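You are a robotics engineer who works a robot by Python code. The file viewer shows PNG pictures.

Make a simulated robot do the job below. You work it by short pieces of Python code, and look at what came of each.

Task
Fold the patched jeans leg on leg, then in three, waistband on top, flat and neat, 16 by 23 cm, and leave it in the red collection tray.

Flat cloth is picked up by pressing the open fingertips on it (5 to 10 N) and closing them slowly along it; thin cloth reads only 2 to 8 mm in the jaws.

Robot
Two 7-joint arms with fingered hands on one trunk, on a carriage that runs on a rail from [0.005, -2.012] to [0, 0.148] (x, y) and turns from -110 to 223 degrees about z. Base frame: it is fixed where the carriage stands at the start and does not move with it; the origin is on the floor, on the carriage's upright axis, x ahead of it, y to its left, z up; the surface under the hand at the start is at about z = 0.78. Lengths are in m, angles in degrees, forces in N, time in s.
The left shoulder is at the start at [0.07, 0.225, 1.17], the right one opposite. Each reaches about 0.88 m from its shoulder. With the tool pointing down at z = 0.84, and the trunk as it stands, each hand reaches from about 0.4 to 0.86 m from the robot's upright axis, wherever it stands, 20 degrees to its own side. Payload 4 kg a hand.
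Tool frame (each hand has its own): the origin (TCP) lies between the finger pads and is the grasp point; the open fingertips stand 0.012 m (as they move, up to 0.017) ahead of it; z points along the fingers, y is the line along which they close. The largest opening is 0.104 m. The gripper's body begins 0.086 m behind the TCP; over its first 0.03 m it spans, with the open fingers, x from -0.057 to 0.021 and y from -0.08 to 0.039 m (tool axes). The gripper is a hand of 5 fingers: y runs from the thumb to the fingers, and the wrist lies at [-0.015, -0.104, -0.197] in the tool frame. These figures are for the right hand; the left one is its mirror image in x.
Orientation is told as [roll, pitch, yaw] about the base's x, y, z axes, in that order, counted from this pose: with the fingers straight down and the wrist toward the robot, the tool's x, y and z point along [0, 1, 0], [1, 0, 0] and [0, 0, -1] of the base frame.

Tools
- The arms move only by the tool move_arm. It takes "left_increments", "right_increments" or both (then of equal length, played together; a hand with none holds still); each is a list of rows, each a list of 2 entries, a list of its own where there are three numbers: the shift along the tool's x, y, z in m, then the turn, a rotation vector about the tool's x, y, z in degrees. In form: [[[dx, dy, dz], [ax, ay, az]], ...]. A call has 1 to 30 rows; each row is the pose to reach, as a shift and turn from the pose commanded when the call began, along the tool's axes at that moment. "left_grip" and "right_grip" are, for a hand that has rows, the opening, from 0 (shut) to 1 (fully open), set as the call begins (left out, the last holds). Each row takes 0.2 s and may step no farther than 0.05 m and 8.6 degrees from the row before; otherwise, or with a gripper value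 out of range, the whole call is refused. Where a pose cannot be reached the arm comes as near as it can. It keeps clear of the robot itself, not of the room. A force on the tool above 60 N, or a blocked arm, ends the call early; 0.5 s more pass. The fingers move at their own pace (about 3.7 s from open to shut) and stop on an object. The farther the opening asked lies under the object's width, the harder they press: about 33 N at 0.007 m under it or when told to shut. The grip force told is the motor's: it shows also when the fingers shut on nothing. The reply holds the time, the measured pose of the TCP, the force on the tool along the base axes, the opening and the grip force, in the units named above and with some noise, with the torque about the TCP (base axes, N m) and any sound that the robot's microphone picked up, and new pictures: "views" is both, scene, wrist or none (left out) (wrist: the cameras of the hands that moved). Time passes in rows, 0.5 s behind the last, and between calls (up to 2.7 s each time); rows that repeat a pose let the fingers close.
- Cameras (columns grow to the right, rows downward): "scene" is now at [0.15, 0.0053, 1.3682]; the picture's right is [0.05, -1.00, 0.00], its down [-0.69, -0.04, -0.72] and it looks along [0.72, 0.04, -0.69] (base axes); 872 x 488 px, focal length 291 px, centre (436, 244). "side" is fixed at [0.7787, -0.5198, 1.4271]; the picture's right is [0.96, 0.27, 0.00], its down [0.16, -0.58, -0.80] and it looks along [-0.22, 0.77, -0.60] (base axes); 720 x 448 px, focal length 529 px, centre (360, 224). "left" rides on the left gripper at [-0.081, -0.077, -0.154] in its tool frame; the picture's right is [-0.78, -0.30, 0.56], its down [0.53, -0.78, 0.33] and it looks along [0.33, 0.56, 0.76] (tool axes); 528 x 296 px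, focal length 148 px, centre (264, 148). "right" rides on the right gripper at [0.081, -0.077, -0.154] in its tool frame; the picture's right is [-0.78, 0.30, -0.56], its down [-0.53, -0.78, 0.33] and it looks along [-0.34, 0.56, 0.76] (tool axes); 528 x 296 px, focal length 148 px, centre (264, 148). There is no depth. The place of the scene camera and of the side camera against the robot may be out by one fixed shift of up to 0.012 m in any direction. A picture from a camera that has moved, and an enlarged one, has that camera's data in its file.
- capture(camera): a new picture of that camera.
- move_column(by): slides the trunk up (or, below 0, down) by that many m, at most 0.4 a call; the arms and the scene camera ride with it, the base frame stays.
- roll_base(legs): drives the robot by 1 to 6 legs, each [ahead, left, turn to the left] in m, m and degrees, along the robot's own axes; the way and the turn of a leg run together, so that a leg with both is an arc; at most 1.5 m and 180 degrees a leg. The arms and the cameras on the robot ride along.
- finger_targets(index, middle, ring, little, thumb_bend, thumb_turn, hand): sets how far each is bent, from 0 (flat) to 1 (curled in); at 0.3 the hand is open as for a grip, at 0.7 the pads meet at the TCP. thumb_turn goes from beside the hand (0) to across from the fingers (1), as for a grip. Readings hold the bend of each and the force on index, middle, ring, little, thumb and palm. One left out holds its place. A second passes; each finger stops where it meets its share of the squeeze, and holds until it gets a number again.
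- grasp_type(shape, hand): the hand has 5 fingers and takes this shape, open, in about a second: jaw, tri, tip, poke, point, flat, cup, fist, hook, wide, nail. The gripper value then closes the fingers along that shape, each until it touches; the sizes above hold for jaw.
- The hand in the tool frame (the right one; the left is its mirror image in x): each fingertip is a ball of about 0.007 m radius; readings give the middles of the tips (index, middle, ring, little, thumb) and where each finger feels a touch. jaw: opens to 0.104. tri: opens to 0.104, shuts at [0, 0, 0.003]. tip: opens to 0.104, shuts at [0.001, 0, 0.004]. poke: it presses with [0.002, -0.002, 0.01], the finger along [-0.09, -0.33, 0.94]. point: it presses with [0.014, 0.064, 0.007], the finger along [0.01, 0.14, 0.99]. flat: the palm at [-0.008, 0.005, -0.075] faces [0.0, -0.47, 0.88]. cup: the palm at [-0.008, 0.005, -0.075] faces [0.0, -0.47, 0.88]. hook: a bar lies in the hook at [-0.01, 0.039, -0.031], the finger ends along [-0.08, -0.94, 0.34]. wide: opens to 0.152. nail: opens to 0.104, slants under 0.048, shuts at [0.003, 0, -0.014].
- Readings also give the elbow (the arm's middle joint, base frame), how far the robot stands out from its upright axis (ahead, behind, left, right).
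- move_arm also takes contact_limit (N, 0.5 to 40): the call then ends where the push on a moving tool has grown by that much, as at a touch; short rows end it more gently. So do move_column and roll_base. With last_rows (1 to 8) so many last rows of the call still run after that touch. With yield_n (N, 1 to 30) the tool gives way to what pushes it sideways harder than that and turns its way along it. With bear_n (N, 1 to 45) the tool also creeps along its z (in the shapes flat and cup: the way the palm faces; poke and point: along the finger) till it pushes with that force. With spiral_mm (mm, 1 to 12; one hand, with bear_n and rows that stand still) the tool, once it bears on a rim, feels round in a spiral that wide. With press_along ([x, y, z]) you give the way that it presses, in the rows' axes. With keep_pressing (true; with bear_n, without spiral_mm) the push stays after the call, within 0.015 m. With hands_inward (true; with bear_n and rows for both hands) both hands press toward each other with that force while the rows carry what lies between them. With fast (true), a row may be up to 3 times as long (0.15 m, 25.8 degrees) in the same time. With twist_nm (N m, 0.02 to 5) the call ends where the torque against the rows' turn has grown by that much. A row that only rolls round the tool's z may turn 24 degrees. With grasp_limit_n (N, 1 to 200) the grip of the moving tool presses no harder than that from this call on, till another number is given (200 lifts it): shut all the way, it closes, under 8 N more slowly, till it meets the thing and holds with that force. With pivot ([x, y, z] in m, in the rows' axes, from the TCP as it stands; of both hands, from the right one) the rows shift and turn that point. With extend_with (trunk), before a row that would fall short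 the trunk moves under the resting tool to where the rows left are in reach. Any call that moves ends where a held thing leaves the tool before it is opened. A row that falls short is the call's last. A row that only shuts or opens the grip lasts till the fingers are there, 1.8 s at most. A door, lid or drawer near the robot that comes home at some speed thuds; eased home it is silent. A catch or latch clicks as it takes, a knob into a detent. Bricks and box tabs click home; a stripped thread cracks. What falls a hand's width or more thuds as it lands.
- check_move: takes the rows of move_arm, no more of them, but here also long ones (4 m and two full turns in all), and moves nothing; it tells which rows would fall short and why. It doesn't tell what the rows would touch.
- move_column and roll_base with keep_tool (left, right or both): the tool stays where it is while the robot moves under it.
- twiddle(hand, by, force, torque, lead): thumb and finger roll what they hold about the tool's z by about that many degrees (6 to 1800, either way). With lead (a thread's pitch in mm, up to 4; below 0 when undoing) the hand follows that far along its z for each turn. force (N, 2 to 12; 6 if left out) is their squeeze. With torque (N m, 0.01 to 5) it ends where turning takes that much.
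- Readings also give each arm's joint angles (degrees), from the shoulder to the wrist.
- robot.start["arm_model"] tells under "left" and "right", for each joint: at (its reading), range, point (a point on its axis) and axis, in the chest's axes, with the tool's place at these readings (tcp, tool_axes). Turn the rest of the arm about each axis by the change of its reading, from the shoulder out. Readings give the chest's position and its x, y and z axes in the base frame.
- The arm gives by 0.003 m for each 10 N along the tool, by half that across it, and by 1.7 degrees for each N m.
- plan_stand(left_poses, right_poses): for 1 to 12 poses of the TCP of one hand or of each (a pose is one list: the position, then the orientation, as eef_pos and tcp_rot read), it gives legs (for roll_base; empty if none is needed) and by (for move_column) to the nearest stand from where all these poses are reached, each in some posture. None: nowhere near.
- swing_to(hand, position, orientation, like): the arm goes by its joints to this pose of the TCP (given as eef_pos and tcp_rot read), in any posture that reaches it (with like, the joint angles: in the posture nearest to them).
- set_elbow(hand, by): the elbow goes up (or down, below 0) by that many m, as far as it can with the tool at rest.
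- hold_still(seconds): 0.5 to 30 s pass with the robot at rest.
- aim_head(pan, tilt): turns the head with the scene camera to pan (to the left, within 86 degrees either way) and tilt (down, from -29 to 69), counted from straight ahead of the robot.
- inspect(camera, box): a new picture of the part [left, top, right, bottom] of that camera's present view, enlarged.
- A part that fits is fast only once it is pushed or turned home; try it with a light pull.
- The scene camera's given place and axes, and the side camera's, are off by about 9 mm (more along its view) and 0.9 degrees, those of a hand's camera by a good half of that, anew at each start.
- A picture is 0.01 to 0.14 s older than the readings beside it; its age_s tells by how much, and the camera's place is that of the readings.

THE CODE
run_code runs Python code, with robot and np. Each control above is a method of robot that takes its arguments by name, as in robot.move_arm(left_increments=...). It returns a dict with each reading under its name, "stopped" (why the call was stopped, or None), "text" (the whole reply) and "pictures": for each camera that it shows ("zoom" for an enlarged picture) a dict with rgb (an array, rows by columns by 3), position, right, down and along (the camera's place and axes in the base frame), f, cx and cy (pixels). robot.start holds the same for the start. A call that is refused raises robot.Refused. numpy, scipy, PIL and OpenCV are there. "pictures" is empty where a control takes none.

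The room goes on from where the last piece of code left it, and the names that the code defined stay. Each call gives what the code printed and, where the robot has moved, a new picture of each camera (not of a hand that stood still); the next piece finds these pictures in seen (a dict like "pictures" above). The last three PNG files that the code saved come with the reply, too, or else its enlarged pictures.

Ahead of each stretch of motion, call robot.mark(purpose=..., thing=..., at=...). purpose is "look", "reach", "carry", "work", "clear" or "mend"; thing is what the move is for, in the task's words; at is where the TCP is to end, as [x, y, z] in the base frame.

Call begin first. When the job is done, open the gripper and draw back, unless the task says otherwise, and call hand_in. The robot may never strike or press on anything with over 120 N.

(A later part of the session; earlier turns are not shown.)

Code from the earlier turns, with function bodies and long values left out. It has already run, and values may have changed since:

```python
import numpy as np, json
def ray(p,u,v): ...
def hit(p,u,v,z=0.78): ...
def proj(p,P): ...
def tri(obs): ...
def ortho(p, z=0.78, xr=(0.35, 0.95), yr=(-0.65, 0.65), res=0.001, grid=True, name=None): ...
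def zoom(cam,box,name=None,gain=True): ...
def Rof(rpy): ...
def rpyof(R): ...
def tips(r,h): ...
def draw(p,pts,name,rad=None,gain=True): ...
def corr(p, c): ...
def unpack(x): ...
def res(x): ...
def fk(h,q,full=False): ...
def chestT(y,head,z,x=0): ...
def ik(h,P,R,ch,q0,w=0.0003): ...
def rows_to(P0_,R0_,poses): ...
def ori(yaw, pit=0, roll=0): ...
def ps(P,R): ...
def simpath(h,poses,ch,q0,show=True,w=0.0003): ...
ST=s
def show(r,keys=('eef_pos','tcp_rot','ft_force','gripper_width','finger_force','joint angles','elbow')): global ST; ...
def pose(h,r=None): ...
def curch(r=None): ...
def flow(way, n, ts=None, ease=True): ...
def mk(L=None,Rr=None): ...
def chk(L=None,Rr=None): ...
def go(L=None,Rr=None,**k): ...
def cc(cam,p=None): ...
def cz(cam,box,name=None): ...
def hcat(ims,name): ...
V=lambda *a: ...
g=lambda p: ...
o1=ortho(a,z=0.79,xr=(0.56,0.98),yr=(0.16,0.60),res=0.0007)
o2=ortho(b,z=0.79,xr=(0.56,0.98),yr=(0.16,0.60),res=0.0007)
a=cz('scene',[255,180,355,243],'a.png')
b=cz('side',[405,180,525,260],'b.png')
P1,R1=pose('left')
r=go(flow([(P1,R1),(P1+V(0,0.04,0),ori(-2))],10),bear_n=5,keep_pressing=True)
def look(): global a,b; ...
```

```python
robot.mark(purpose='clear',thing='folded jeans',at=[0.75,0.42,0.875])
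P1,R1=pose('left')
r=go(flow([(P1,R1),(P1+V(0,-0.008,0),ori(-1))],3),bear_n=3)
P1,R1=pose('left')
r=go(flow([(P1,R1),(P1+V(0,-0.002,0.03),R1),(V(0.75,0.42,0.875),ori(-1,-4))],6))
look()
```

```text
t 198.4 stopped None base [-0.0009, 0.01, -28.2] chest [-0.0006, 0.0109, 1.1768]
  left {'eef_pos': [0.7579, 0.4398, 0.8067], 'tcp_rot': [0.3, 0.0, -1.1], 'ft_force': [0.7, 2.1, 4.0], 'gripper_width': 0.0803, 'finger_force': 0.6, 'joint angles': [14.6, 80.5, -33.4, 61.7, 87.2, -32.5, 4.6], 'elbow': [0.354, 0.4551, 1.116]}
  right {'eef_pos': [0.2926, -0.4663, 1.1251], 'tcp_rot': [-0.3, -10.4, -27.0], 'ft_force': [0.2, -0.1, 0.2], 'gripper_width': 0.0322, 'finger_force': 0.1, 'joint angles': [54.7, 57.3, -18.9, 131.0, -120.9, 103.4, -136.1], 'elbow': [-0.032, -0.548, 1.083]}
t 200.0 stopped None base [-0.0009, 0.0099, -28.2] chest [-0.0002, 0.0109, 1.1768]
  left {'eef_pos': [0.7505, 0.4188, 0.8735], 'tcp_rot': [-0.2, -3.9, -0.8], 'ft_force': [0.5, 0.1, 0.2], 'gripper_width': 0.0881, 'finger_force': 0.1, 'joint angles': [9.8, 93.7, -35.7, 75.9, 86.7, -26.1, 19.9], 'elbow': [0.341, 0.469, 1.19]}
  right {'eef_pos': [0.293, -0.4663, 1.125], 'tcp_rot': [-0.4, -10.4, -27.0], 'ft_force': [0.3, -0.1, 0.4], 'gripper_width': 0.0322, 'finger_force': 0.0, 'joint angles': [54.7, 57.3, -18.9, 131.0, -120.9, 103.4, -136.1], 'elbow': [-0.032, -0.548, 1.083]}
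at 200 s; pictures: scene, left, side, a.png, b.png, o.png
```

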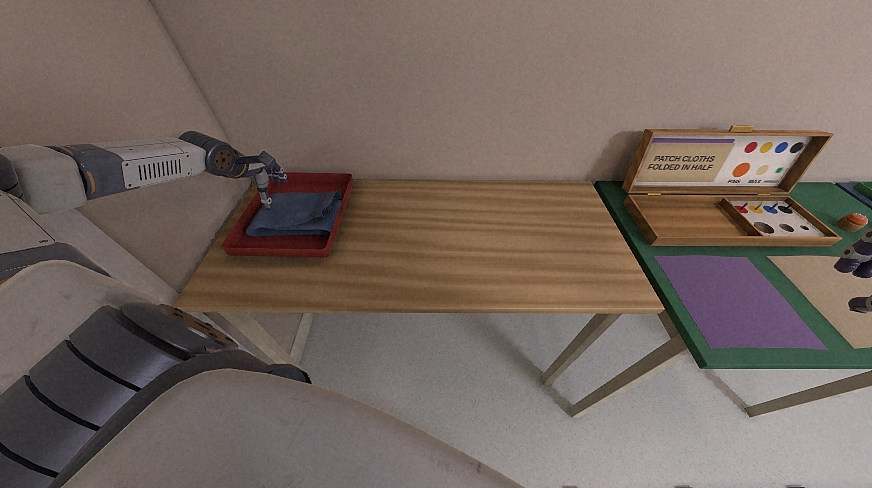

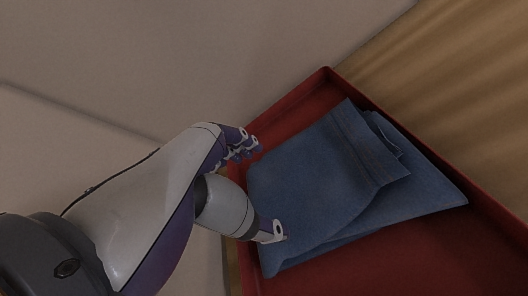

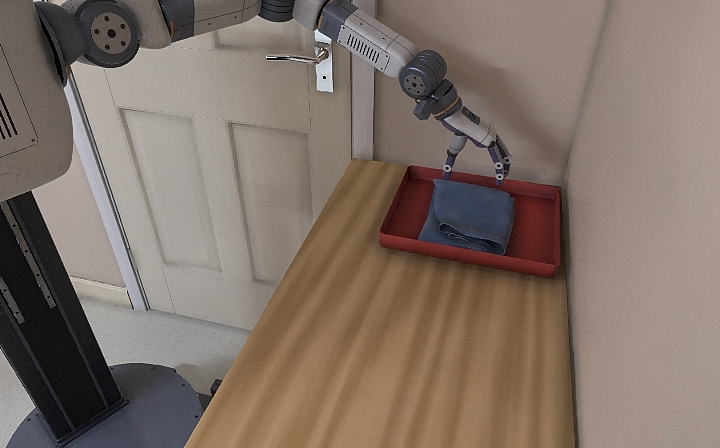

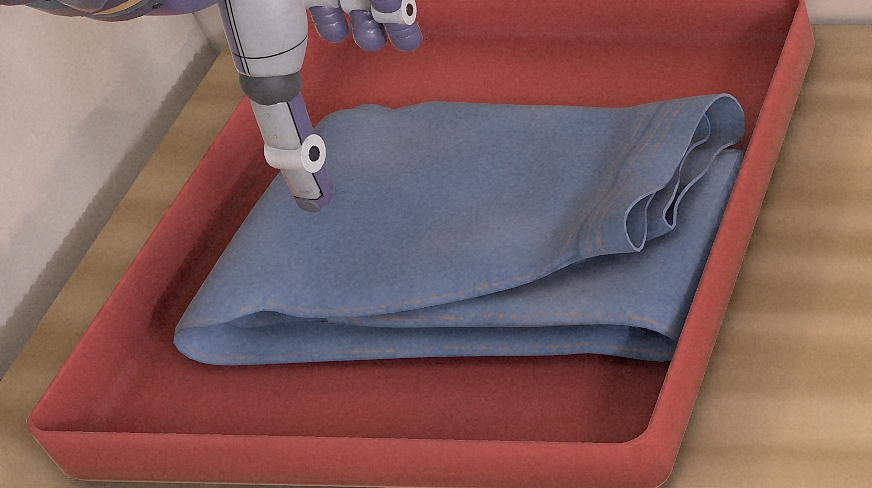

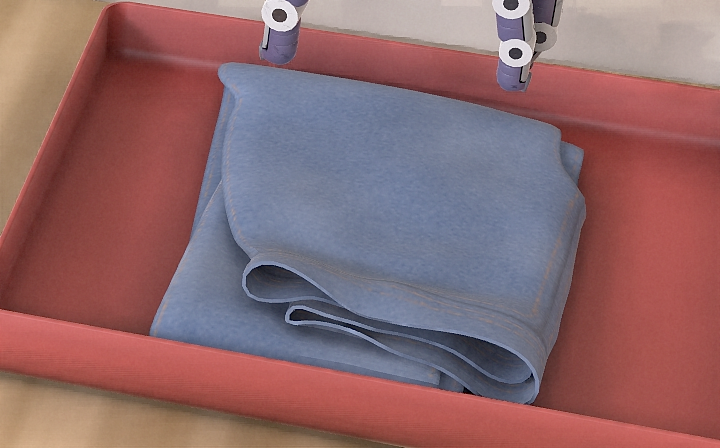

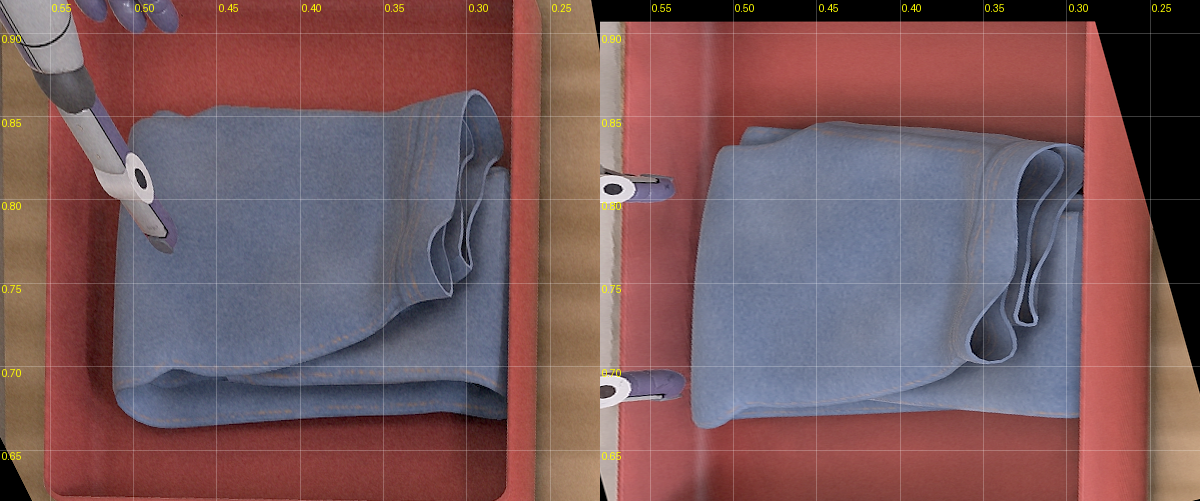

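```python
for nm,(ua,va),(ub,vb) in [('near loop tip',(634,250),(246,291)),('near loop top',(632,207),(262,264)),('lower near tip',(670,226),(287,318)),('far loop',(735,100),(538,365)),('B near',(176,340),(222,70))]:
    print(nm,tri([(a,ua,va),(b,ub,vb)]))
P0,R0_=pose('left')
for yaw in (0,-8):
  for pit in (-26,):
    Rw=ori(yaw,pit)
    tipT=np.array([0.0,0.105,-0.019])
    off=Rw@tipT
    Pw=V(0.835,0.312,0.84)-off
    print('yaw',yaw,'off',off.round(3),'TCP',Pw.round(3))
    path=flow([(P0,R0_),(Pw+V(0,0.01,0.02),Rw),(Pw,Rw)],12)+flow([(Pw,Rw),(Pw-V(0,0,0.035),Rw)],3)
    chk(path)
    simpath('left',path[1::2]+[path[-1]],curch(),ST['left_joint angles'])
```

```text
near loop tip (array([0.70895468, 0.29442715, 0.8217802 ]), [np.float64(0.0005843584092939532), np.float64(0.000584358409293842)])
near loop top (array([0.7151501 , 0.29056448, 0.84144347]), [np.float64(0.0019441834713741339), np.float64(0.0019441834713741853)])
lower near tip (array([0.72798215, 0.28304889, 0.81976281]), [np.float64(0.0004322217069391349), np.float64(0.0004322217069390762)])
far loop (array([0.82924511, 0.27725699, 0.81794048]), [np.float64(0.002727950454724897), np.float64(0.002727950454724807)])
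B near (array([0.66715175, 0.497722  , 0.80192494]), [np.float64(0.0006193259068626069), np.float64(0.0006193259068625908)])
yaw 0 off [0.086 0.    0.063] TCP [0.749 0.312 0.777]
every row is in reach
left fingertips at the last pose, as now bent (base frame): [[0.796, 0.306, 0.761], [0.796, 0.323, 0.761], [0.795, 0.339, 0.765], [0.787, 0.354, 0.777], [0.703, 0.312, 0.717]]
l [0.75  0.405 0.87 ] [  9.  95. -37.  80.  78. -22.  31.] 0.0 0.0 elbow [0.34 0.47 1.19] wr [0.62 0.42 1.05]
l [0.75  0.384 0.86 ] [ 12.  94. -42.  84.  53. -19.  55.] 0.0 0.0 elbow [0.34 0.47 1.19] wr [0.61 0.4  1.03]
l [0.749 0.359 0.841] [ 13.  91. -46.  88.  19. -20.  88.] 0.0 0.0 elbow [0.34 0.47 1.17] wr [0.59 0.38 1.  ]
l [0.749 0.337 0.816] [  9.  87. -45.  90.  -5. -26. 109.] 0.0 0.0 elbow [0.34 0.47 1.15] wr [0.58 0.35 0.96]
l [0.749 0.32  0.794] [  7.  82. -43.  89. -17. -30. 116.] 0.0 0.0 elbow [0.34 0.46 1.12] wr [0.57 0.34 0.93]
l [0.749 0.312 0.777] [  7.  79. -43.  87. -19. -30. 115.] 0.0 0.0 elbow [0.35 0.46 1.1 ] wr [0.57 0.33 0.91]
l [0.749 0.312 0.752] [  7.  75. -43.  83. -23. -29. 117.] 0.0 0.0 elbow [0.34 0.45 1.08] wr [0.57 0.33 0.88]
l [0.749 0.312 0.742] [  7.  73. -43.  82. -25. -29. 117.] 0.0 0.0 elbow [0.34 0.45 1.07] wr [0.57 0.33 0.87]
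yaw -8 off [ 0.085 -0.012  0.063] TCP [0.75  0.324 0.777]
every row is in reach
left fingertips at the last pose, as now bent (base frame): [[0.796, 0.311, 0.761], [0.798, 0.328, 0.761], [0.8, 0.344, 0.765], [0.793, 0.36, 0.777], [0.704, 0.33, 0.717]]
l [0.75  0.408 0.87 ] [  9.  95. -37.  79.  81. -21.  27.] 0.0 0.0 elbow [0.34 0.47 1.19] wr [0.62 0.43 1.05]
l [0.75  0.389 0.859] [ 11.  94. -42.  82.  62. -15.  45.] 0.0 0.0 elbow [0.34 0.47 1.19] wr [0.61 0.41 1.03]
l [0.75  0.367 0.839] [ 17.  92. -51.  85.  20. -12.  85.] 0.0 0.0 elbow [0.34 0.47 1.18] wr [0.6 0.4 1. ]
l [0.75  0.347 0.815] [ 11.  88. -49.  86. -20. -16. 122.] 0.0 0.0 elbow [0.34 0.47 1.16] wr [0.58 0.38 0.96]
l [0.75  0.332 0.794] [  7.  84. -46.  84. -37. -20. 134.] 0.0 0.0 elbow [0.34 0.46 1.13] wr [0.57 0.37 0.93]
l [0.75  0.324 0.777] [  8.  81. -47.  83. -37. -20. 132.] 0.0 0.0 elbow [0.34 0.46 1.11] wr [0.57 0.36 0.91]
l [0.75  0.324 0.752] [  7.  77. -45.  79. -42. -20. 134.] 0.0 0.0 elbow [0.34 0.45 1.09] wr [0.57 0.36 0.88]
l [0.75  0.324 0.742] [  7.  75. -45.  77. -44. -19. 135.] 0.0 0.0 elbow [0.34 0.45 1.08] wr [0.57 0.36 0.87]
at 200 s; pictures: scene, side
```

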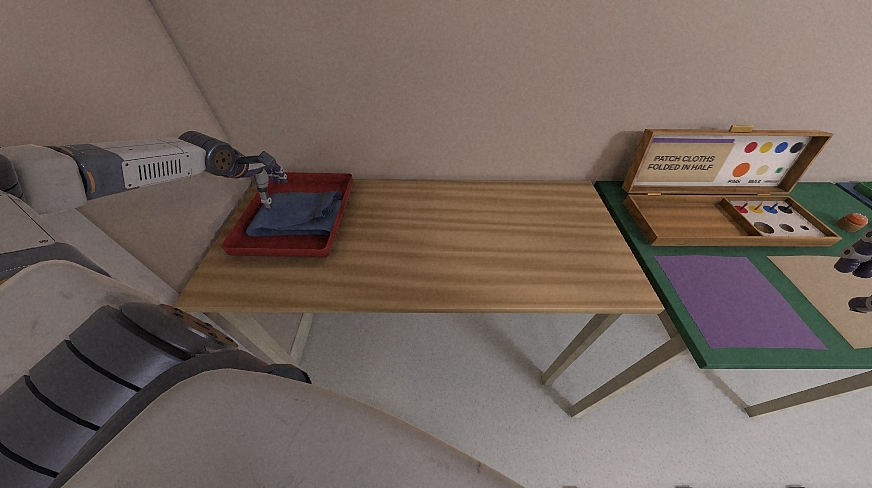

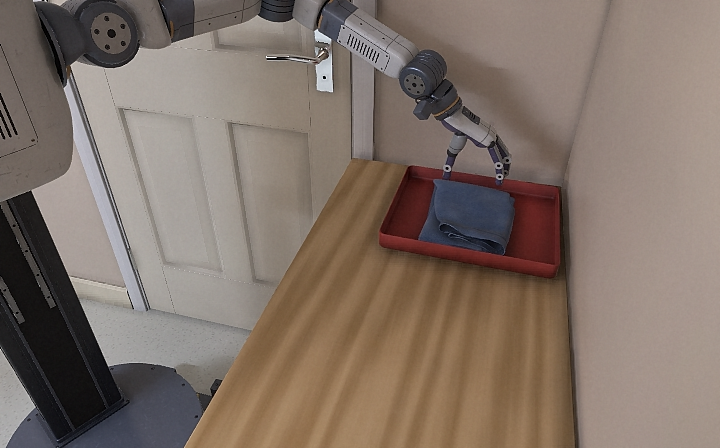

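```python
robot.mark(purpose='work',thing='waistband of the folded jeans',at=[0.75,0.315,0.745])
r=robot.grasp_type(shape='flat',hand='left'); show(r)
T=np.array(r['left_fingertips']); print(T)
for pit in (-22,-26,-30):
    print(pit,(T@ori(0,pit).T).round(3),(ori(0,pit)@np.array([0.008,0.005,-0.075])).round(3))
b=cz('side',[360,60,560,280],'b.png')
```

```text
t 200.9 stopped None base [-0.0009, 0.0099, -28.2] chest [-0.0001, 0.0109, 1.1768]
  left {'eef_pos': [0.7499, 0.4187, 0.8734], 'tcp_rot': [-0.3, -3.8, -0.8], 'ft_force': [0.5, 0.0, 0.2], 'gripper_width': 0.0959, 'finger_force': 0.1, 'joint angles': [9.7, 93.9, -35.8, 76.0, 86.9, -26.0, 19.9], 'elbow': [0.341, 0.47, 1.191]}
  right {'eef_pos': [0.2931, -0.4664, 1.1249], 'tcp_rot': [-0.4, -10.4, -27.0], 'ft_force': [0.2, -0.2, 0.1], 'gripper_width': 0.0322, 'finger_force': 0.0, 'joint angles': [54.7, 57.3, -18.9, 131.0, -120.9, 103.4, -136.1], 'elbow': [-0.032, -0.548, 1.083]}
[[-0.011   0.094  -0.0216]
 [ 0.0103  0.1027 -0.0174]
 [ 0.0318  0.0892 -0.0167]
 [ 0.0531  0.0721 -0.0305]
 [-0.0476  0.0522 -0.0453]]
-22 [[ 0.079 -0.011  0.055]
 [ 0.089  0.01   0.055]
 [ 0.076  0.032  0.049]
 [ 0.055  0.053  0.055]
 [ 0.031 -0.048  0.062]] [-0.023  0.008  0.071]
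-26 [[ 0.075 -0.011  0.061]
 [ 0.085  0.01   0.061]
 [ 0.073  0.032  0.054]
 [ 0.051  0.053  0.059]
 [ 0.027 -0.048  0.064]] [-0.028  0.008  0.07 ]
-30 [[ 0.071 -0.011  0.066]
 [ 0.08   0.01   0.066]
 [ 0.069  0.032  0.059]
 [ 0.047  0.053  0.062]
 [ 0.023 -0.048  0.065]] [-0.033  0.008  0.067]
at 201 s; pictures: scene, left, side, b.png
```

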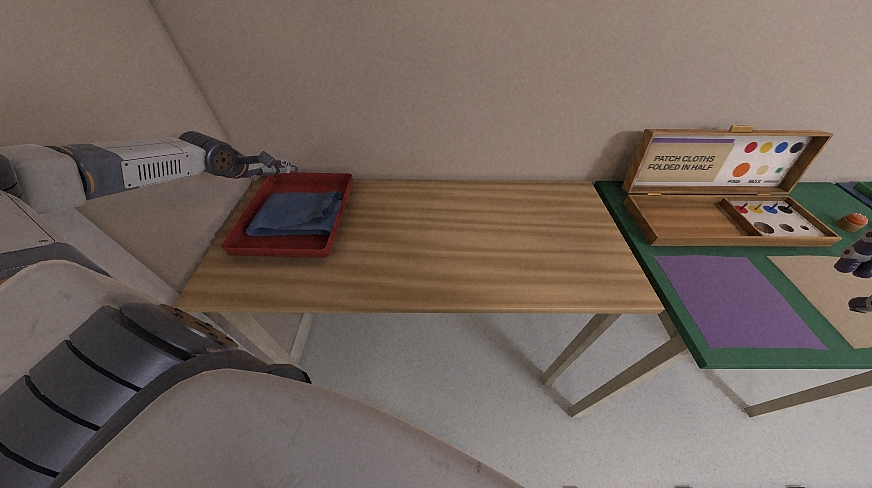

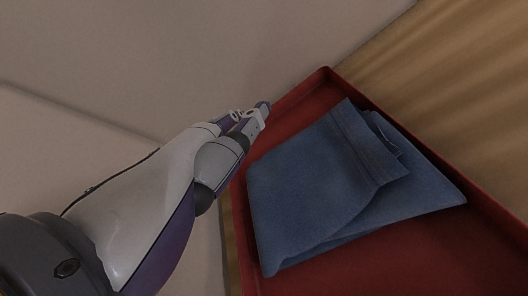

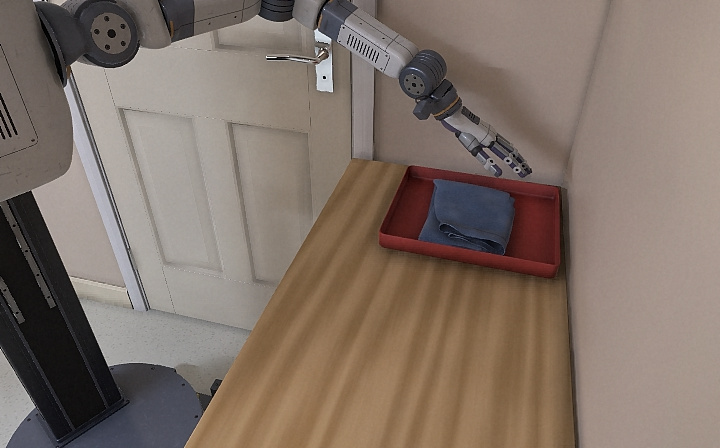

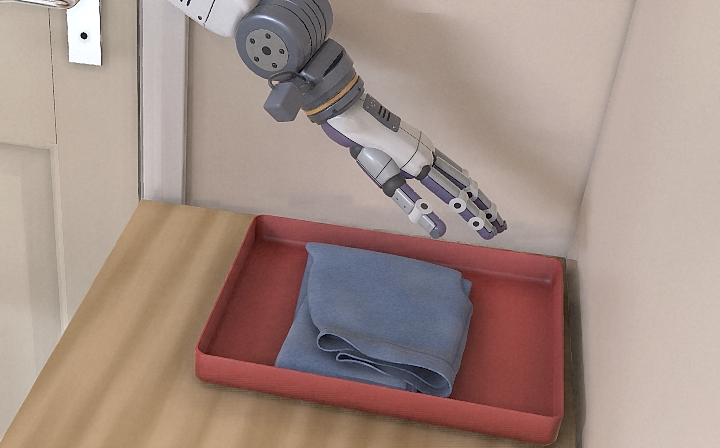

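```python
P0,R0_=pose('left')
Rw=ori(-8,-23,5)
TT=T@Rw.T
Pw=V(0.742,0.286-TT[4,1],0.852-TT[:,2].min())
print((Pw+TT).round(3), 'cam',(Pw+Rw@np.array([-0.081,-0.077,-0.154])).round(3))
Pend=Pw.copy(); Pend[2]=0.80-TT[:,2].min()
robot.mark(purpose='work',thing='waistband of the folded jeans',at=[float(x) for x in Pend.round(3)])
path=flow([(P0,R0_),(Pw+V(0.002,0.012,0.022),ori(-7,-20,4)),(Pw,Rw)],12)
t=chk(path)
if 'every row is in reach' in t:
    r=go(path)
    r=go(flow([(Pw,Rw),(Pend,Rw)],11,ease=False),contact_limit=7)
    print(tips(r,'left').round(3), r['left_finger forces'])
    a=cz('scene',[205,160,385,270],'a.png')
    b=cz('side',[360,140,590,300],'b.png')
```

```text
[[0.818 0.318 0.855]
 [0.83  0.338 0.856]
 [0.82  0.361 0.852]
 [0.801 0.384 0.86 ]
 [0.767 0.286 0.857]] cam [0.602 0.266 0.904]
every row is in reach
left fingertips at the last pose, as now bent (base frame): [[0.819, 0.318, 0.854], [0.831, 0.339, 0.856], [0.822, 0.361, 0.853], [0.801, 0.384, 0.86], [0.767, 0.286, 0.857]]
t 203.7 stopped None base [-0.0009, 0.0099, -28.2] chest [-0.0, 0.011, 1.1769]
  left {'eef_pos': [0.7428, 0.3415, 0.7993], 'tcp_rot': [5.1, -23.2, -8.1], 'ft_force': [0.7, -0.2, 0.3], 'gripper_width': 0.0959, 'finger_force': 0.1, 'joint angles': [13.2, 86.6, -52.7, 87.9, -20.1, -23.0, 116.8], 'elbow': [0.345, 0.465, 1.144]}
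  right {'eef_pos': [0.2931, -0.4663, 1.1249], 'tcp_rot': [-0.4, -10.4, -27.0], 'ft_force': [0.5, -0.1, 0.3], 'gripper_width': 0.0322, 'finger_force': 0.0, 'joint angles': [54.7, 57.3, -18.9, 131.0, -120.9, 103.4, -136.1], 'elbow': [-0.032, -0.548, 1.083]}
t 206.4 stopped None base [-0.0009, 0.01, -28.2] chest [-0.0009, 0.0107, 1.1769]
  left {'eef_pos': [0.7419, 0.3417, 0.7504], 'tcp_rot': [4.7, -23.1, -7.9], 'ft_force': [0.0, -0.3, 5.0], 'gripper_width': 0.0959, 'finger_force': 0.0, 'joint angles': [10.7, 79.4, -51.2, 80.9, -29.4, -22.0, 122.3], 'elbow': [0.348, 0.456, 1.103]}
  right {'eef_pos': [0.2923, -0.4666, 1.125], 'tcp_rot': [-0.3, -10.5, -27.0], 'ft_force': [0.3, 0.0, 0.1], 'gripper_width': 0.0322, 'finger_force': 0.1, 'joint angles': [54.6, 57.3, -18.9, 131.0, -120.9, 103.3, -136.1], 'elbow': [-0.032, -0.548, 1.083]}
[[0.819 0.316 0.81 ]
 [0.832 0.339 0.81 ]
 [0.825 0.361 0.814]
 [0.801 0.386 0.813]
 [0.771 0.293 0.815]] [0.2, 0.1, 0.1, 0.0, 0.0, 0.0]
at 206 s; pictures: scene, left, side, a.png, b.png
```

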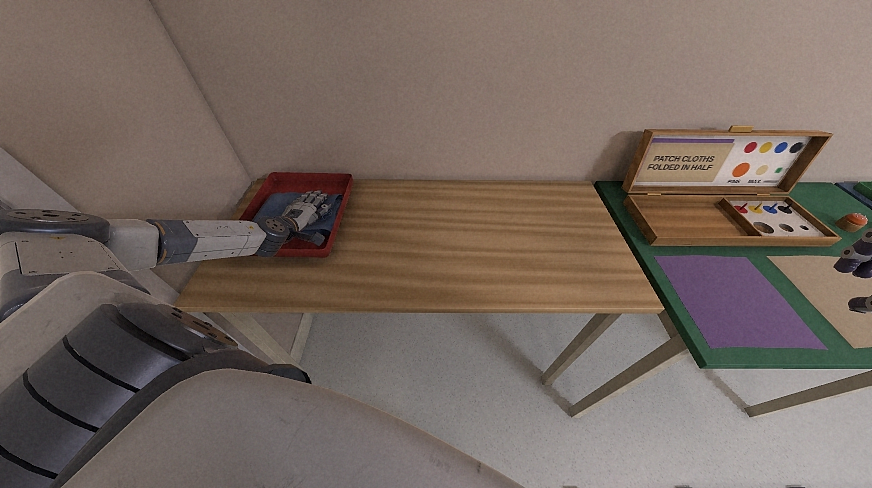

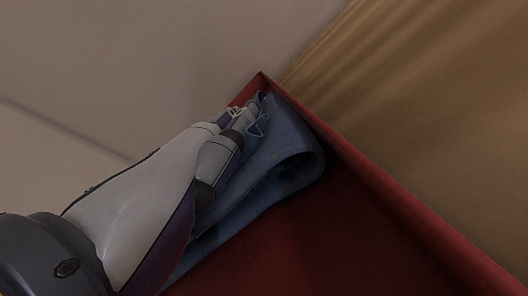

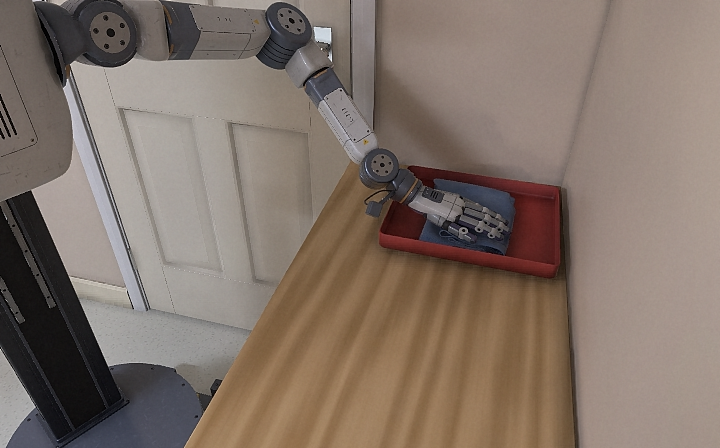

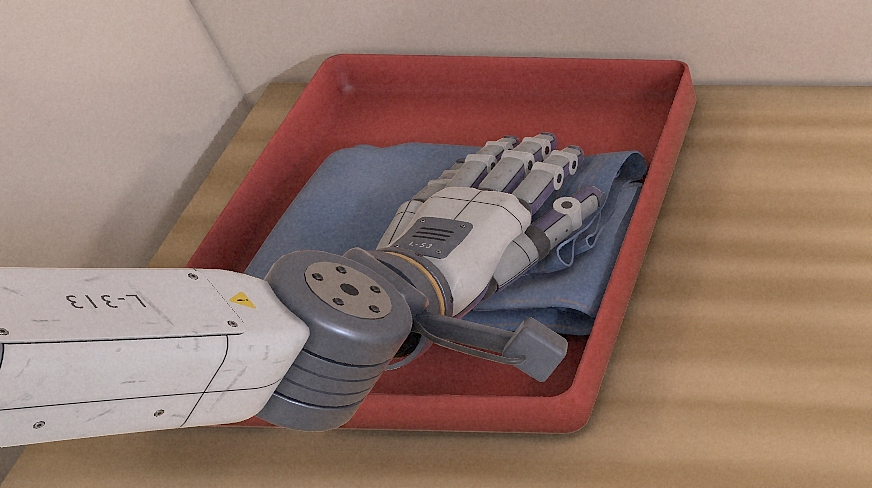

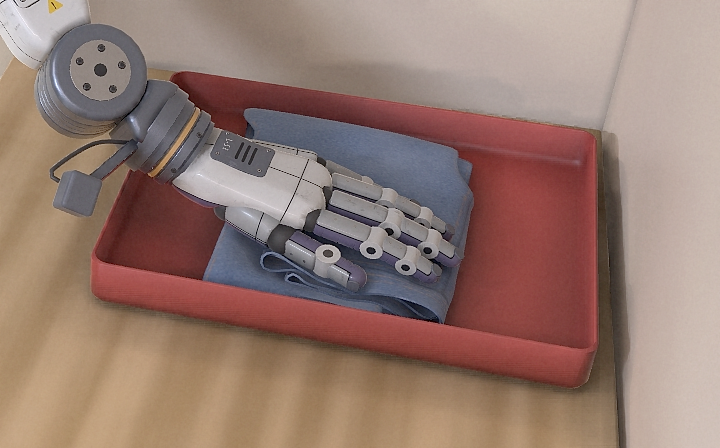

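```python
P1,R1=pose('left')
dn=[float(x) for x in (R1.T@V(0,0,-1)).round(3)]
rows=flow([(P1,R1),(P1+V(0,-0.005,0),R1)],6)+[(P1+V(0,-0.005,0),R1)]*4
r=go(rows,bear_n=14,press_along=dn)
print(tips(r,'left').round(3), r['left_finger forces'])
b0=cz('side',[390,165,540,265],'b0.png')
robot.mark(purpose='reach',thing='hip fold of the folded jeans',at=[0.735,0.44,0.81])
P1,R1=pose('left')
path=flow([(P1,R1),(P1+V(0,0.003,0.04),R1),(V(0.735,0.435,0.812),ori(-3,-24,-2))],10)
t=chk(path)
if 'every row is in reach' in t: r=go(path)
a=cz('scene',[225,175,355,257],'a.png')
b=cz('side',[390,165,540,265],'b.png')
```

```text
t 208.9 stopped None base [-0.0009, 0.01, -28.2] chest [-0.002, 0.0106, 1.1769]
  left {'eef_pos': [0.7435, 0.3373, 0.7442], 'tcp_rot': [3.9, -23.7, -7.4], 'ft_force': [1.6, 2.8, 13.0], 'gripper_width': 0.0, 'finger_force': 0.2, 'joint angles': [10.2, 77.6, -50.2, 79.6, -31.2, -22.1, 123.5], 'elbow': [0.348, 0.453, 1.093]}
  right {'eef_pos': [0.2913, -0.4666, 1.1252], 'tcp_rot': [-0.3, -10.5, -27.0], 'ft_force': [0.2, 0.0, 0.3], 'gripper_width': 0.0322, 'finger_force': 0.0, 'joint angles': [54.6, 57.3, -18.9, 131.0, -120.9, 103.3, -136.1], 'elbow': [-0.032, -0.548, 1.083]}
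[[0.82  0.314 0.805]
 [0.834 0.336 0.805]
 [0.825 0.357 0.808]
 [0.805 0.383 0.818]
 [0.772 0.29  0.808]] [0.0, 0.0, 0.0, 0.0, 0.0, 0.0]
every row is in reach
left fingertips at the last pose, as now bent (base frame): [[0.812, 0.416, 0.865], [0.825, 0.438, 0.863], [0.817, 0.461, 0.865], [0.793, 0.485, 0.868], [0.765, 0.391, 0.871]]
t 212.6 stopped None base [-0.0009, 0.01, -28.2] chest [-0.0002, 0.011, 1.177]
  left {'eef_pos': [0.734, 0.433, 0.8046], 'tcp_rot': [-0.7, -23.4, -3.5], 'ft_force': [0.2, 0.3, 0.2], 'gripper_width': 0.0, 'finger_force': 0.0, 'joint angles': [25.4, 91.8, -73.7, 77.9, -63.4, -17.0, 172.0], 'elbow': [0.336, 0.472, 1.172]}
  right {'eef_pos': [0.2929, -0.4663, 1.125], 'tcp_rot': [-0.3, -10.4, -27.0], 'ft_force': [0.2, 0.1, 0.3], 'gripper_width': 0.0322, 'finger_force': 0.0, 'joint angles': [54.7, 57.4, -19.0, 131.0, -120.8, 103.2, -136.1], 'elbow': [-0.033, -0.548, 1.083]}
at 213 s; pictures: scene, left, side, b0.png, a.png, b.png
```

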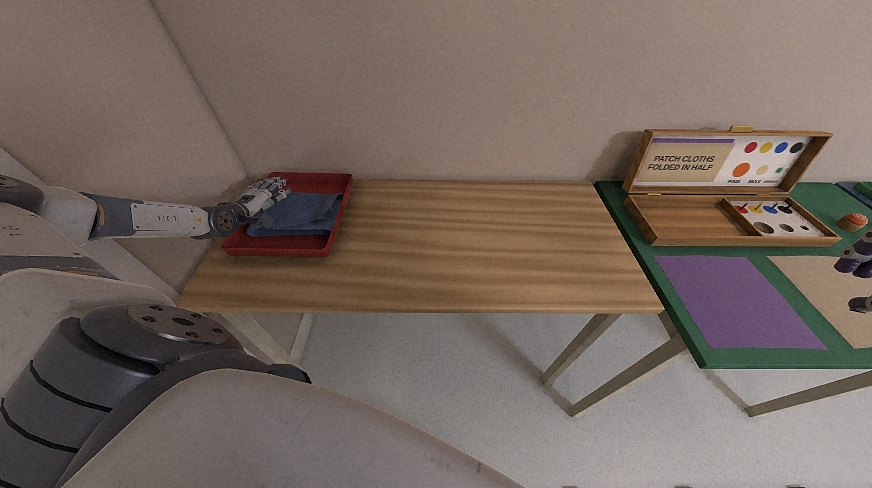

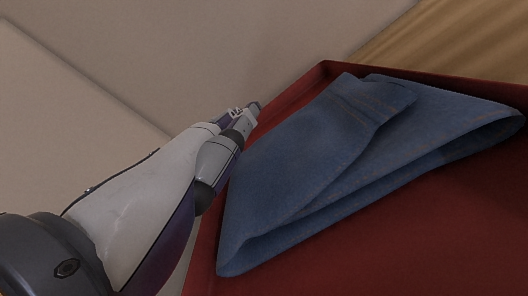

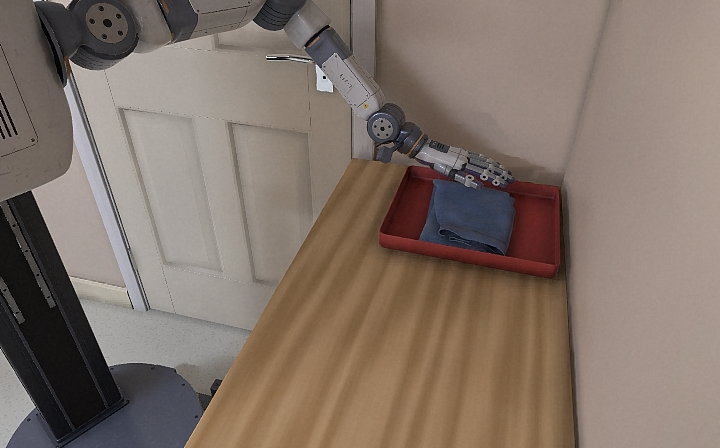

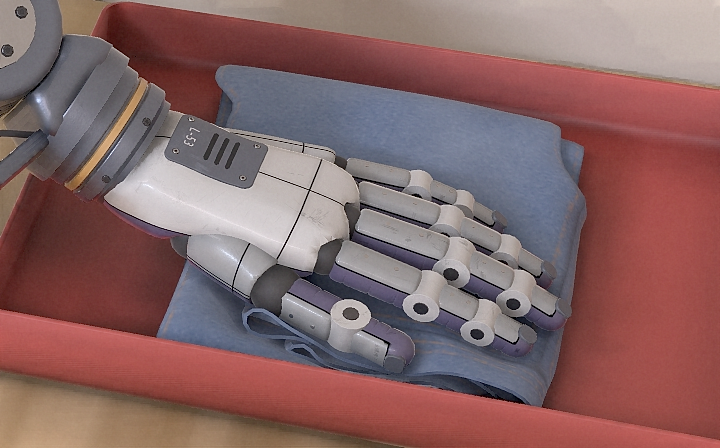

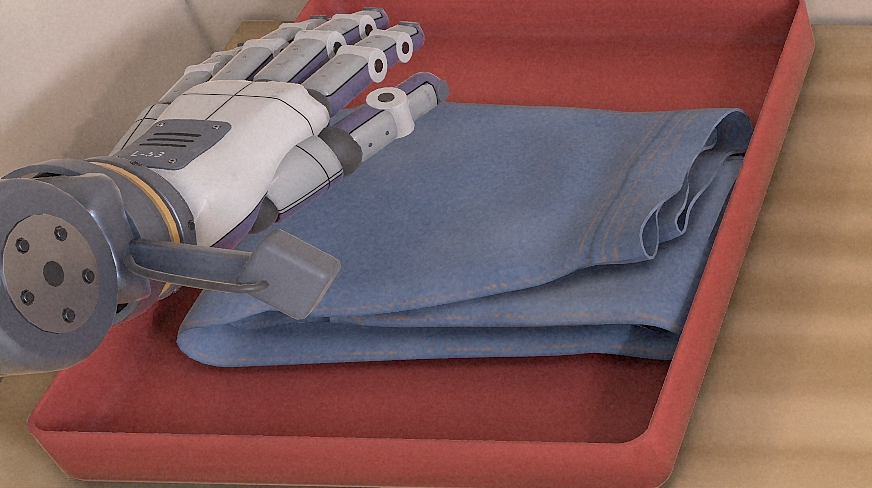

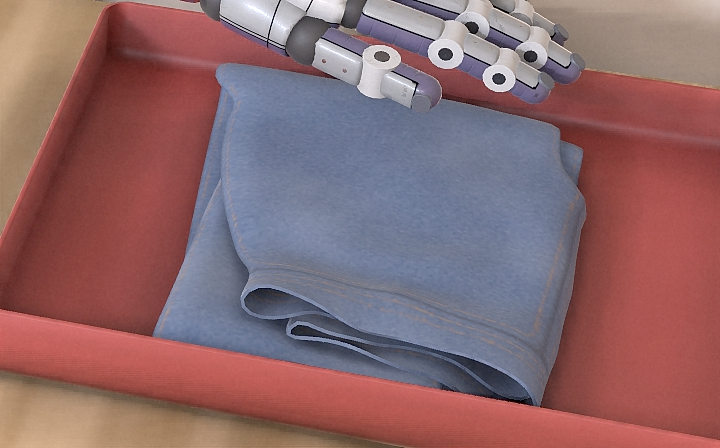

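```python
for nm,(ua,va),(ub,vb) in [('near loop tip',(650,260),(243,308)),('near loop top',(646,218),(260,288)),('lower near tip',(681,234),(288,332)),('far loop',(742,112),(533,392)),('B near',(178,340),(218,72))]:
    print(nm,tri([(a,ua,va),(b,ub,vb)]))
c=cz('left',[180,30,528,296],'c.png')
o1=ortho(a,z=0.80,xr=(0.62,0.92),yr=(0.22,0.58),res=0.0006)
o2=ortho(b,z=0.80,xr=(0.62,0.92),yr=(0.22,0.58),res=0.0006)
hcat([o1,o2],'o.png')
P0,R0_=pose('left')
for yaw,pit in ((8,-26),(14,-26),(10,-22)):
    Rb=ori(yaw,pit,-3); TT=T@Rb.T
    Pb=V(0.72,0.505-TT[3,1],0.80-TT[:,2].min())
    print(yaw,pit,(Pb+TT).round(3),'palm',(Pb+Rb@np.array([0.008,0.005,-0.075])).round(3))
    path=flow([(P0,R0_),(Pb+V(0,0,0.03),Rb),(Pb,Rb)],8)
    chk(path); simpath('left',path[1::2],curch(),ST['left_joint angles'])
```

```text
near loop tip (array([0.70879431, 0.28883455, 0.81634912]), [np.float64(0.00011218474496569843), np.float64(0.0001121847449657369)])
near loop top (array([0.71617519, 0.28620972, 0.83318324]), [np.float64(0.0027356570383142674), np.float64(0.0027356570383142665)])
lower near tip (array([0.72910749, 0.27992291, 0.81440593]), [np.float64(7.546699489496665e-05), np.float64(7.546699489504543e-05)])
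far loop (array([0.83000375, 0.27502705, 0.80778163]), [np.float64(0.0008189436417268152), np.float64(0.0008189436417266483)])
B near (array([0.66582785, 0.49543513, 0.80268739]), [np.float64(0.001364465040172131), np.float64(0.001364465040172451)])
8 -26 [[0.795 0.444 0.809]
 [0.803 0.466 0.808]
 [0.788 0.486 0.8  ]
 [0.765 0.505 0.804]
 [0.752 0.402 0.813]] palm [0.69  0.451 0.817]
every row is in reach
left fingertips at the last pose, as now bent (base frame): [[0.796, 0.444, 0.811], [0.805, 0.467, 0.81], [0.793, 0.488, 0.81], [0.765, 0.507, 0.811], [0.755, 0.41, 0.816]]
l [0.728 0.438 0.8  ] [ 24.  92. -75.  79. -56. -20. 167.] 0.0 0.0 elbow [0.34 0.47 1.17] wr [0.55 0.46 0.94]
l [0.721 0.443 0.785] [ 23.  91. -76.  80. -46. -26. 161.] 0.0 0.0 elbow [0.34 0.47 1.16] wr [0.54 0.45 0.92]
l [0.72  0.444 0.764] [ 22.  88. -76.  78. -44. -29. 161.] 0.0 0.0 elbow [0.34 0.47 1.15] wr [0.54 0.44 0.89]
l [0.72  0.444 0.747] [ 22.  85. -77.  76. -46. -30. 163.] 0.0 0.0 elbow [0.35 0.46 1.13] wr [0.54 0.44 0.88]
14 -26 [[0.795 0.448 0.809]
 [0.8   0.471 0.808]
 [0.784 0.489 0.8  ]
 [0.758 0.505 0.804]
 [0.756 0.402 0.813]] palm [0.69  0.444 0.817]
every row is in reach
left fingertips at the last pose, as now bent (base frame): [[0.796, 0.448, 0.811], [0.802, 0.472, 0.81], [0.788, 0.491, 0.81], [0.758, 0.507, 0.811], [0.758, 0.41, 0.816]]
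l [0.728 0.436 0.801] [ 24.  92. -74.  81. -49. -21. 161.] 0.0 0.0 elbow [0.34 0.47 1.17] wr [0.55 0.45 0.94]
l [0.721 0.439 0.787] [ 23.  91. -75.  83. -34. -29. 151.] 0.0 0.0 elbow [0.34 0.47 1.16] wr [0.54 0.43 0.92]
l [0.72  0.439 0.766] [ 23.  87. -75.  82. -29. -34. 149.] 0.0 0.0 elbow [0.34 0.47 1.15] wr [0.54 0.42 0.9 ]
l [0.72  0.439 0.747] [ 22.  85. -75.  79. -32. -34. 151.] 0.0 0.0 elbow [0.35 0.46 1.13] wr [0.54 0.42 0.88]
10 -22 [[0.799 0.445 0.808]
 [0.806 0.468 0.807]
 [0.79  0.487 0.8  ]
 [0.766 0.505 0.805]
 [0.758 0.402 0.816]] palm [0.695 0.449 0.824]
every row is in reach
left fingertips at the last pose, as now bent (base frame): [[0.8, 0.445, 0.811], [0.808, 0.469, 0.809], [0.796, 0.489, 0.809], [0.767, 0.507, 0.812], [0.761, 0.41, 0.819]]
l [0.728 0.437 0.801] [ 24.  92. -74.  80. -51. -19. 163.] 0.0 0.0 elbow [0.33 0.47 1.17] wr [0.55 0.46 0.94]
l [0.721 0.441 0.789] [ 24.  92. -74.  82. -35. -23. 151.] 0.0 0.0 elbow [0.34 0.47 1.17] wr [0.55 0.44 0.93]
l [0.72  0.441 0.769] [ 23.  89. -74.  80. -32. -25. 150.] 0.0 0.0 elbow [0.34 0.47 1.16] wr [0.55 0.44 0.91]
l [0.72  0.441 0.753] [ 22.  86. -74.  77. -34. -25. 152.] 0.0 0.0 elbow [0.35 0.47 1.14] wr [0.55 0.44 0.9 ]
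at 213 s; pictures: scene, side, c.png, o.png
```

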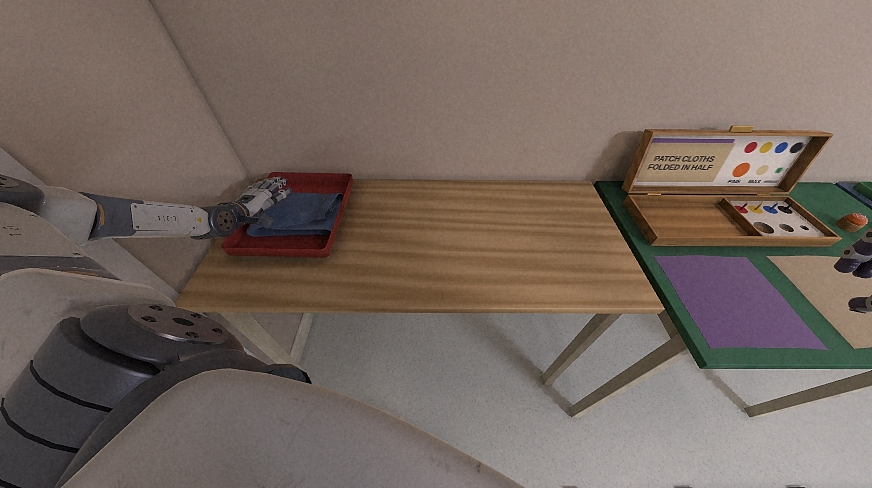

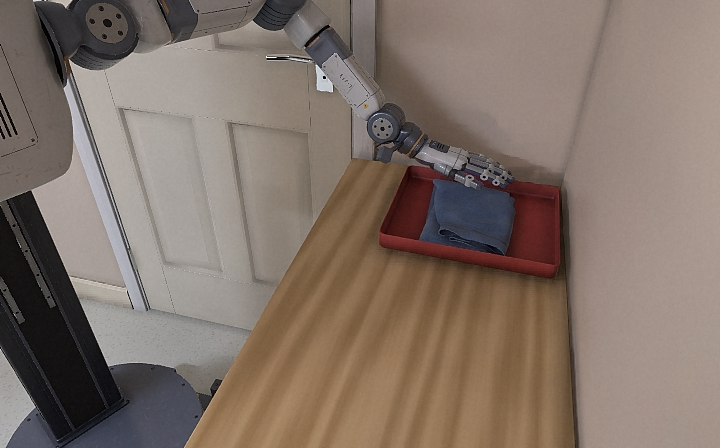

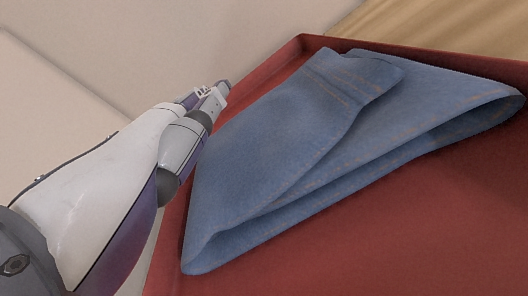

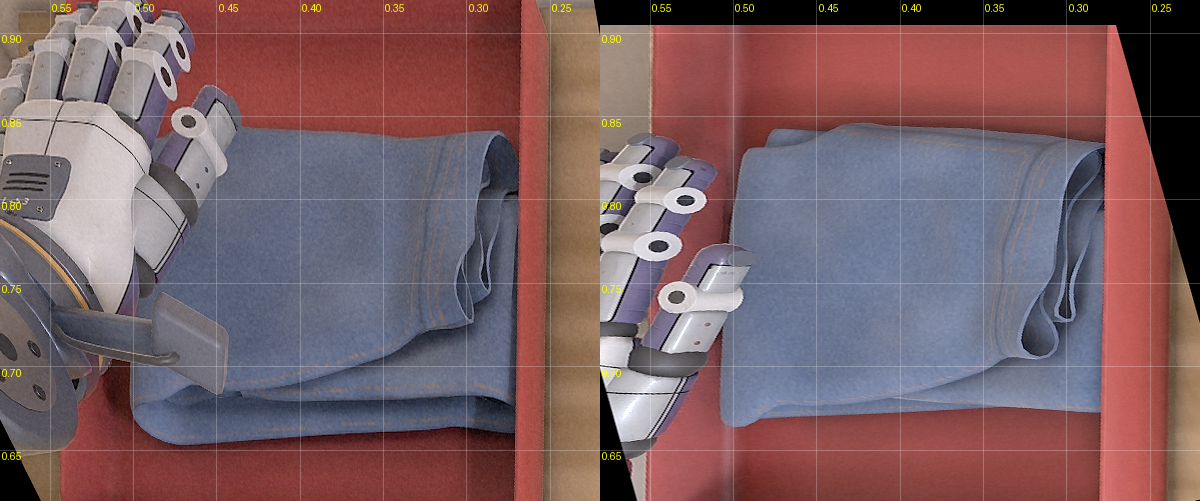

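```python
c=cz('left',[410,70,528,160],'c.png')
print(c['rgb'].shape)
cl=cc('left')
for z in (0.79,0.795,0.80): print(z,hit(cl,524,121,z))
a2=cz('scene',[305,200,350,245],'a2.png')
I=ortho(cl,z=0.795,xr=(0.62,0.92),yr=(0.22,0.58),res=0.0006,name='ol.png')
```

```text
(296, 528, 3)
0.79 [0.67348964 0.25804844 0.79      ]
0.795 [0.67088443 0.26216346 0.795     ]
0.8 [0.66827922 0.26627848 0.8       ]
at 213 s; pictures: c.png, a2.png, ol.png
```

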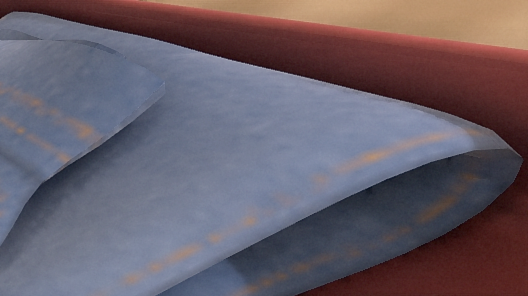

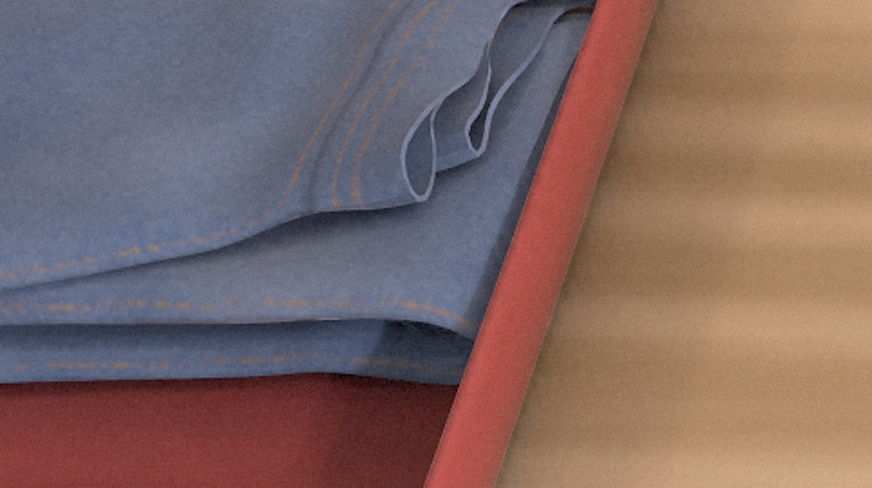

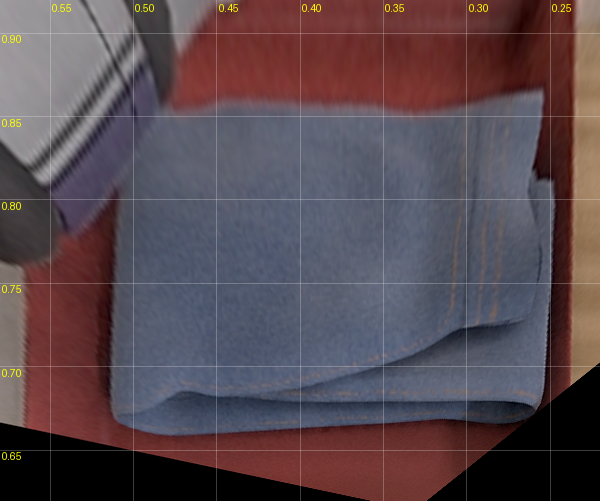

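```python
P0,R0_=pose('left')
Rb=ori(8,-26,-2); TT=T@Rb.T
Pb=V(0.725,0.492-TT[3,1],0.797-TT[:,2].min())
robot.mark(purpose='work',thing='hip fold of the folded jeans',at=[float(x) for x in (Pb+V(0,0.012,0)).round(3)])
Pa=Pb+V(0,0,0.028)
r=go(flow([(P0,R0_),(Pa,Rb)],5))
r=go(flow([(Pa,Rb),(Pb,Rb)],6,ease=False),contact_limit=6)
print(tips(r,'left').round(3))
P1,R1=pose('left')
if abs(P1[2]-Pb[2])<0.015:
    dn=[float(x) for x in (R1.T@V(0,0,-1)).round(3)]
    rows=[(P1,R1)]*2+flow([(P1,R1),(P1+V(0,0.013,0),R1)],7)
    r=go(rows,bear_n=11,press_along=dn)
    print(tips(r,'left').round(3))
a=cz('scene',[225,175,355,257],'a.png')
b=cz('side',[390,165,540,265],'b.png')
```

```text
t 214.2 stopped None base [-0.0009, 0.0099, -28.2] chest [-0.0001, 0.0109, 1.177]
  left {'eef_pos': [0.7248, 0.4314, 0.7717], 'tcp_rot': [-1.9, -25.9, 7.9], 'ft_force': [0.6, 0.0, 0.6], 'gripper_width': 0.0, 'finger_force': 0.0, 'joint angles': [23.1, 87.9, -74.7, 80.7, -37.3, -29.4, 152.4], 'elbow': [0.343, 0.467, 1.15]}
  right {'eef_pos': [0.2931, -0.4663, 1.125], 'tcp_rot': [-0.4, -10.4, -27.0], 'ft_force': [0.2, -0.1, 0.4], 'gripper_width': 0.0322, 'finger_force': 0.0, 'joint angles': [54.7, 57.4, -19.0, 131.0, -120.8, 103.3, -136.1], 'elbow': [-0.032, -0.548, 1.083]}
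t 215.9 stopped None base [-0.0009, 0.0099, -28.2] chest [-0.0005, 0.0106, 1.177]
  left {'eef_pos': [0.7261, 0.4303, 0.7458], 'tcp_rot': [-1.9, -25.8, 7.9], 'ft_force': [0.8, 0.1, 3.4], 'gripper_width': 0.0, 'finger_force': 0.0, 'joint angles': [22.1, 84.0, -74.7, 76.3, -40.4, -29.7, 155.1], 'elbow': [0.349, 0.461, 1.128]}
  right {'eef_pos': [0.2927, -0.4666, 1.1249], 'tcp_rot': [-0.3, -10.4, -27.0], 'ft_force': [0.2, 0.1, 0.4], 'gripper_width': 0.0322, 'finger_force': 0.1, 'joint angles': [54.7, 57.4, -19.0, 131.0, -120.8, 103.2, -136.1], 'elbow': [-0.032, -0.548, 1.083]}
[[0.802 0.431 0.81 ]
 [0.811 0.454 0.809]
 [0.799 0.473 0.809]
 [0.771 0.494 0.81 ]
 [0.762 0.396 0.815]]
t 218.3 stopped None base [-0.0009, 0.01, -28.2] chest [-0.0015, 0.0095, 1.177]
  left {'eef_pos': [0.7257, 0.4426, 0.7424], 'tcp_rot': [-1.4, -25.1, 7.9], 'ft_force': [0.8, -3.6, 10.8], 'gripper_width': 0.0, 'finger_force': 0.1, 'joint angles': [21.5, 83.6, -74.5, 73.9, -42.3, -27.9, 157.3], 'elbow': [0.349, 0.46, 1.126]}
  right {'eef_pos': [0.2917, -0.4677, 1.1246], 'tcp_rot': [-0.2, -10.5, -27.0], 'ft_force': [0.3, 0.0, 0.5], 'gripper_width': 0.0322, 'finger_force': 0.1, 'joint angles': [54.7, 57.4, -19.0, 131.0, -120.8, 103.3, -136.1], 'elbow': [-0.032, -0.548, 1.083]}
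[[0.803 0.442 0.806]
 [0.812 0.466 0.804]
 [0.798 0.486 0.805]
 [0.771 0.506 0.806]
 [0.762 0.407 0.81 ]]
at 219 s; pictures: scene, left, side, a.png, b.png
```

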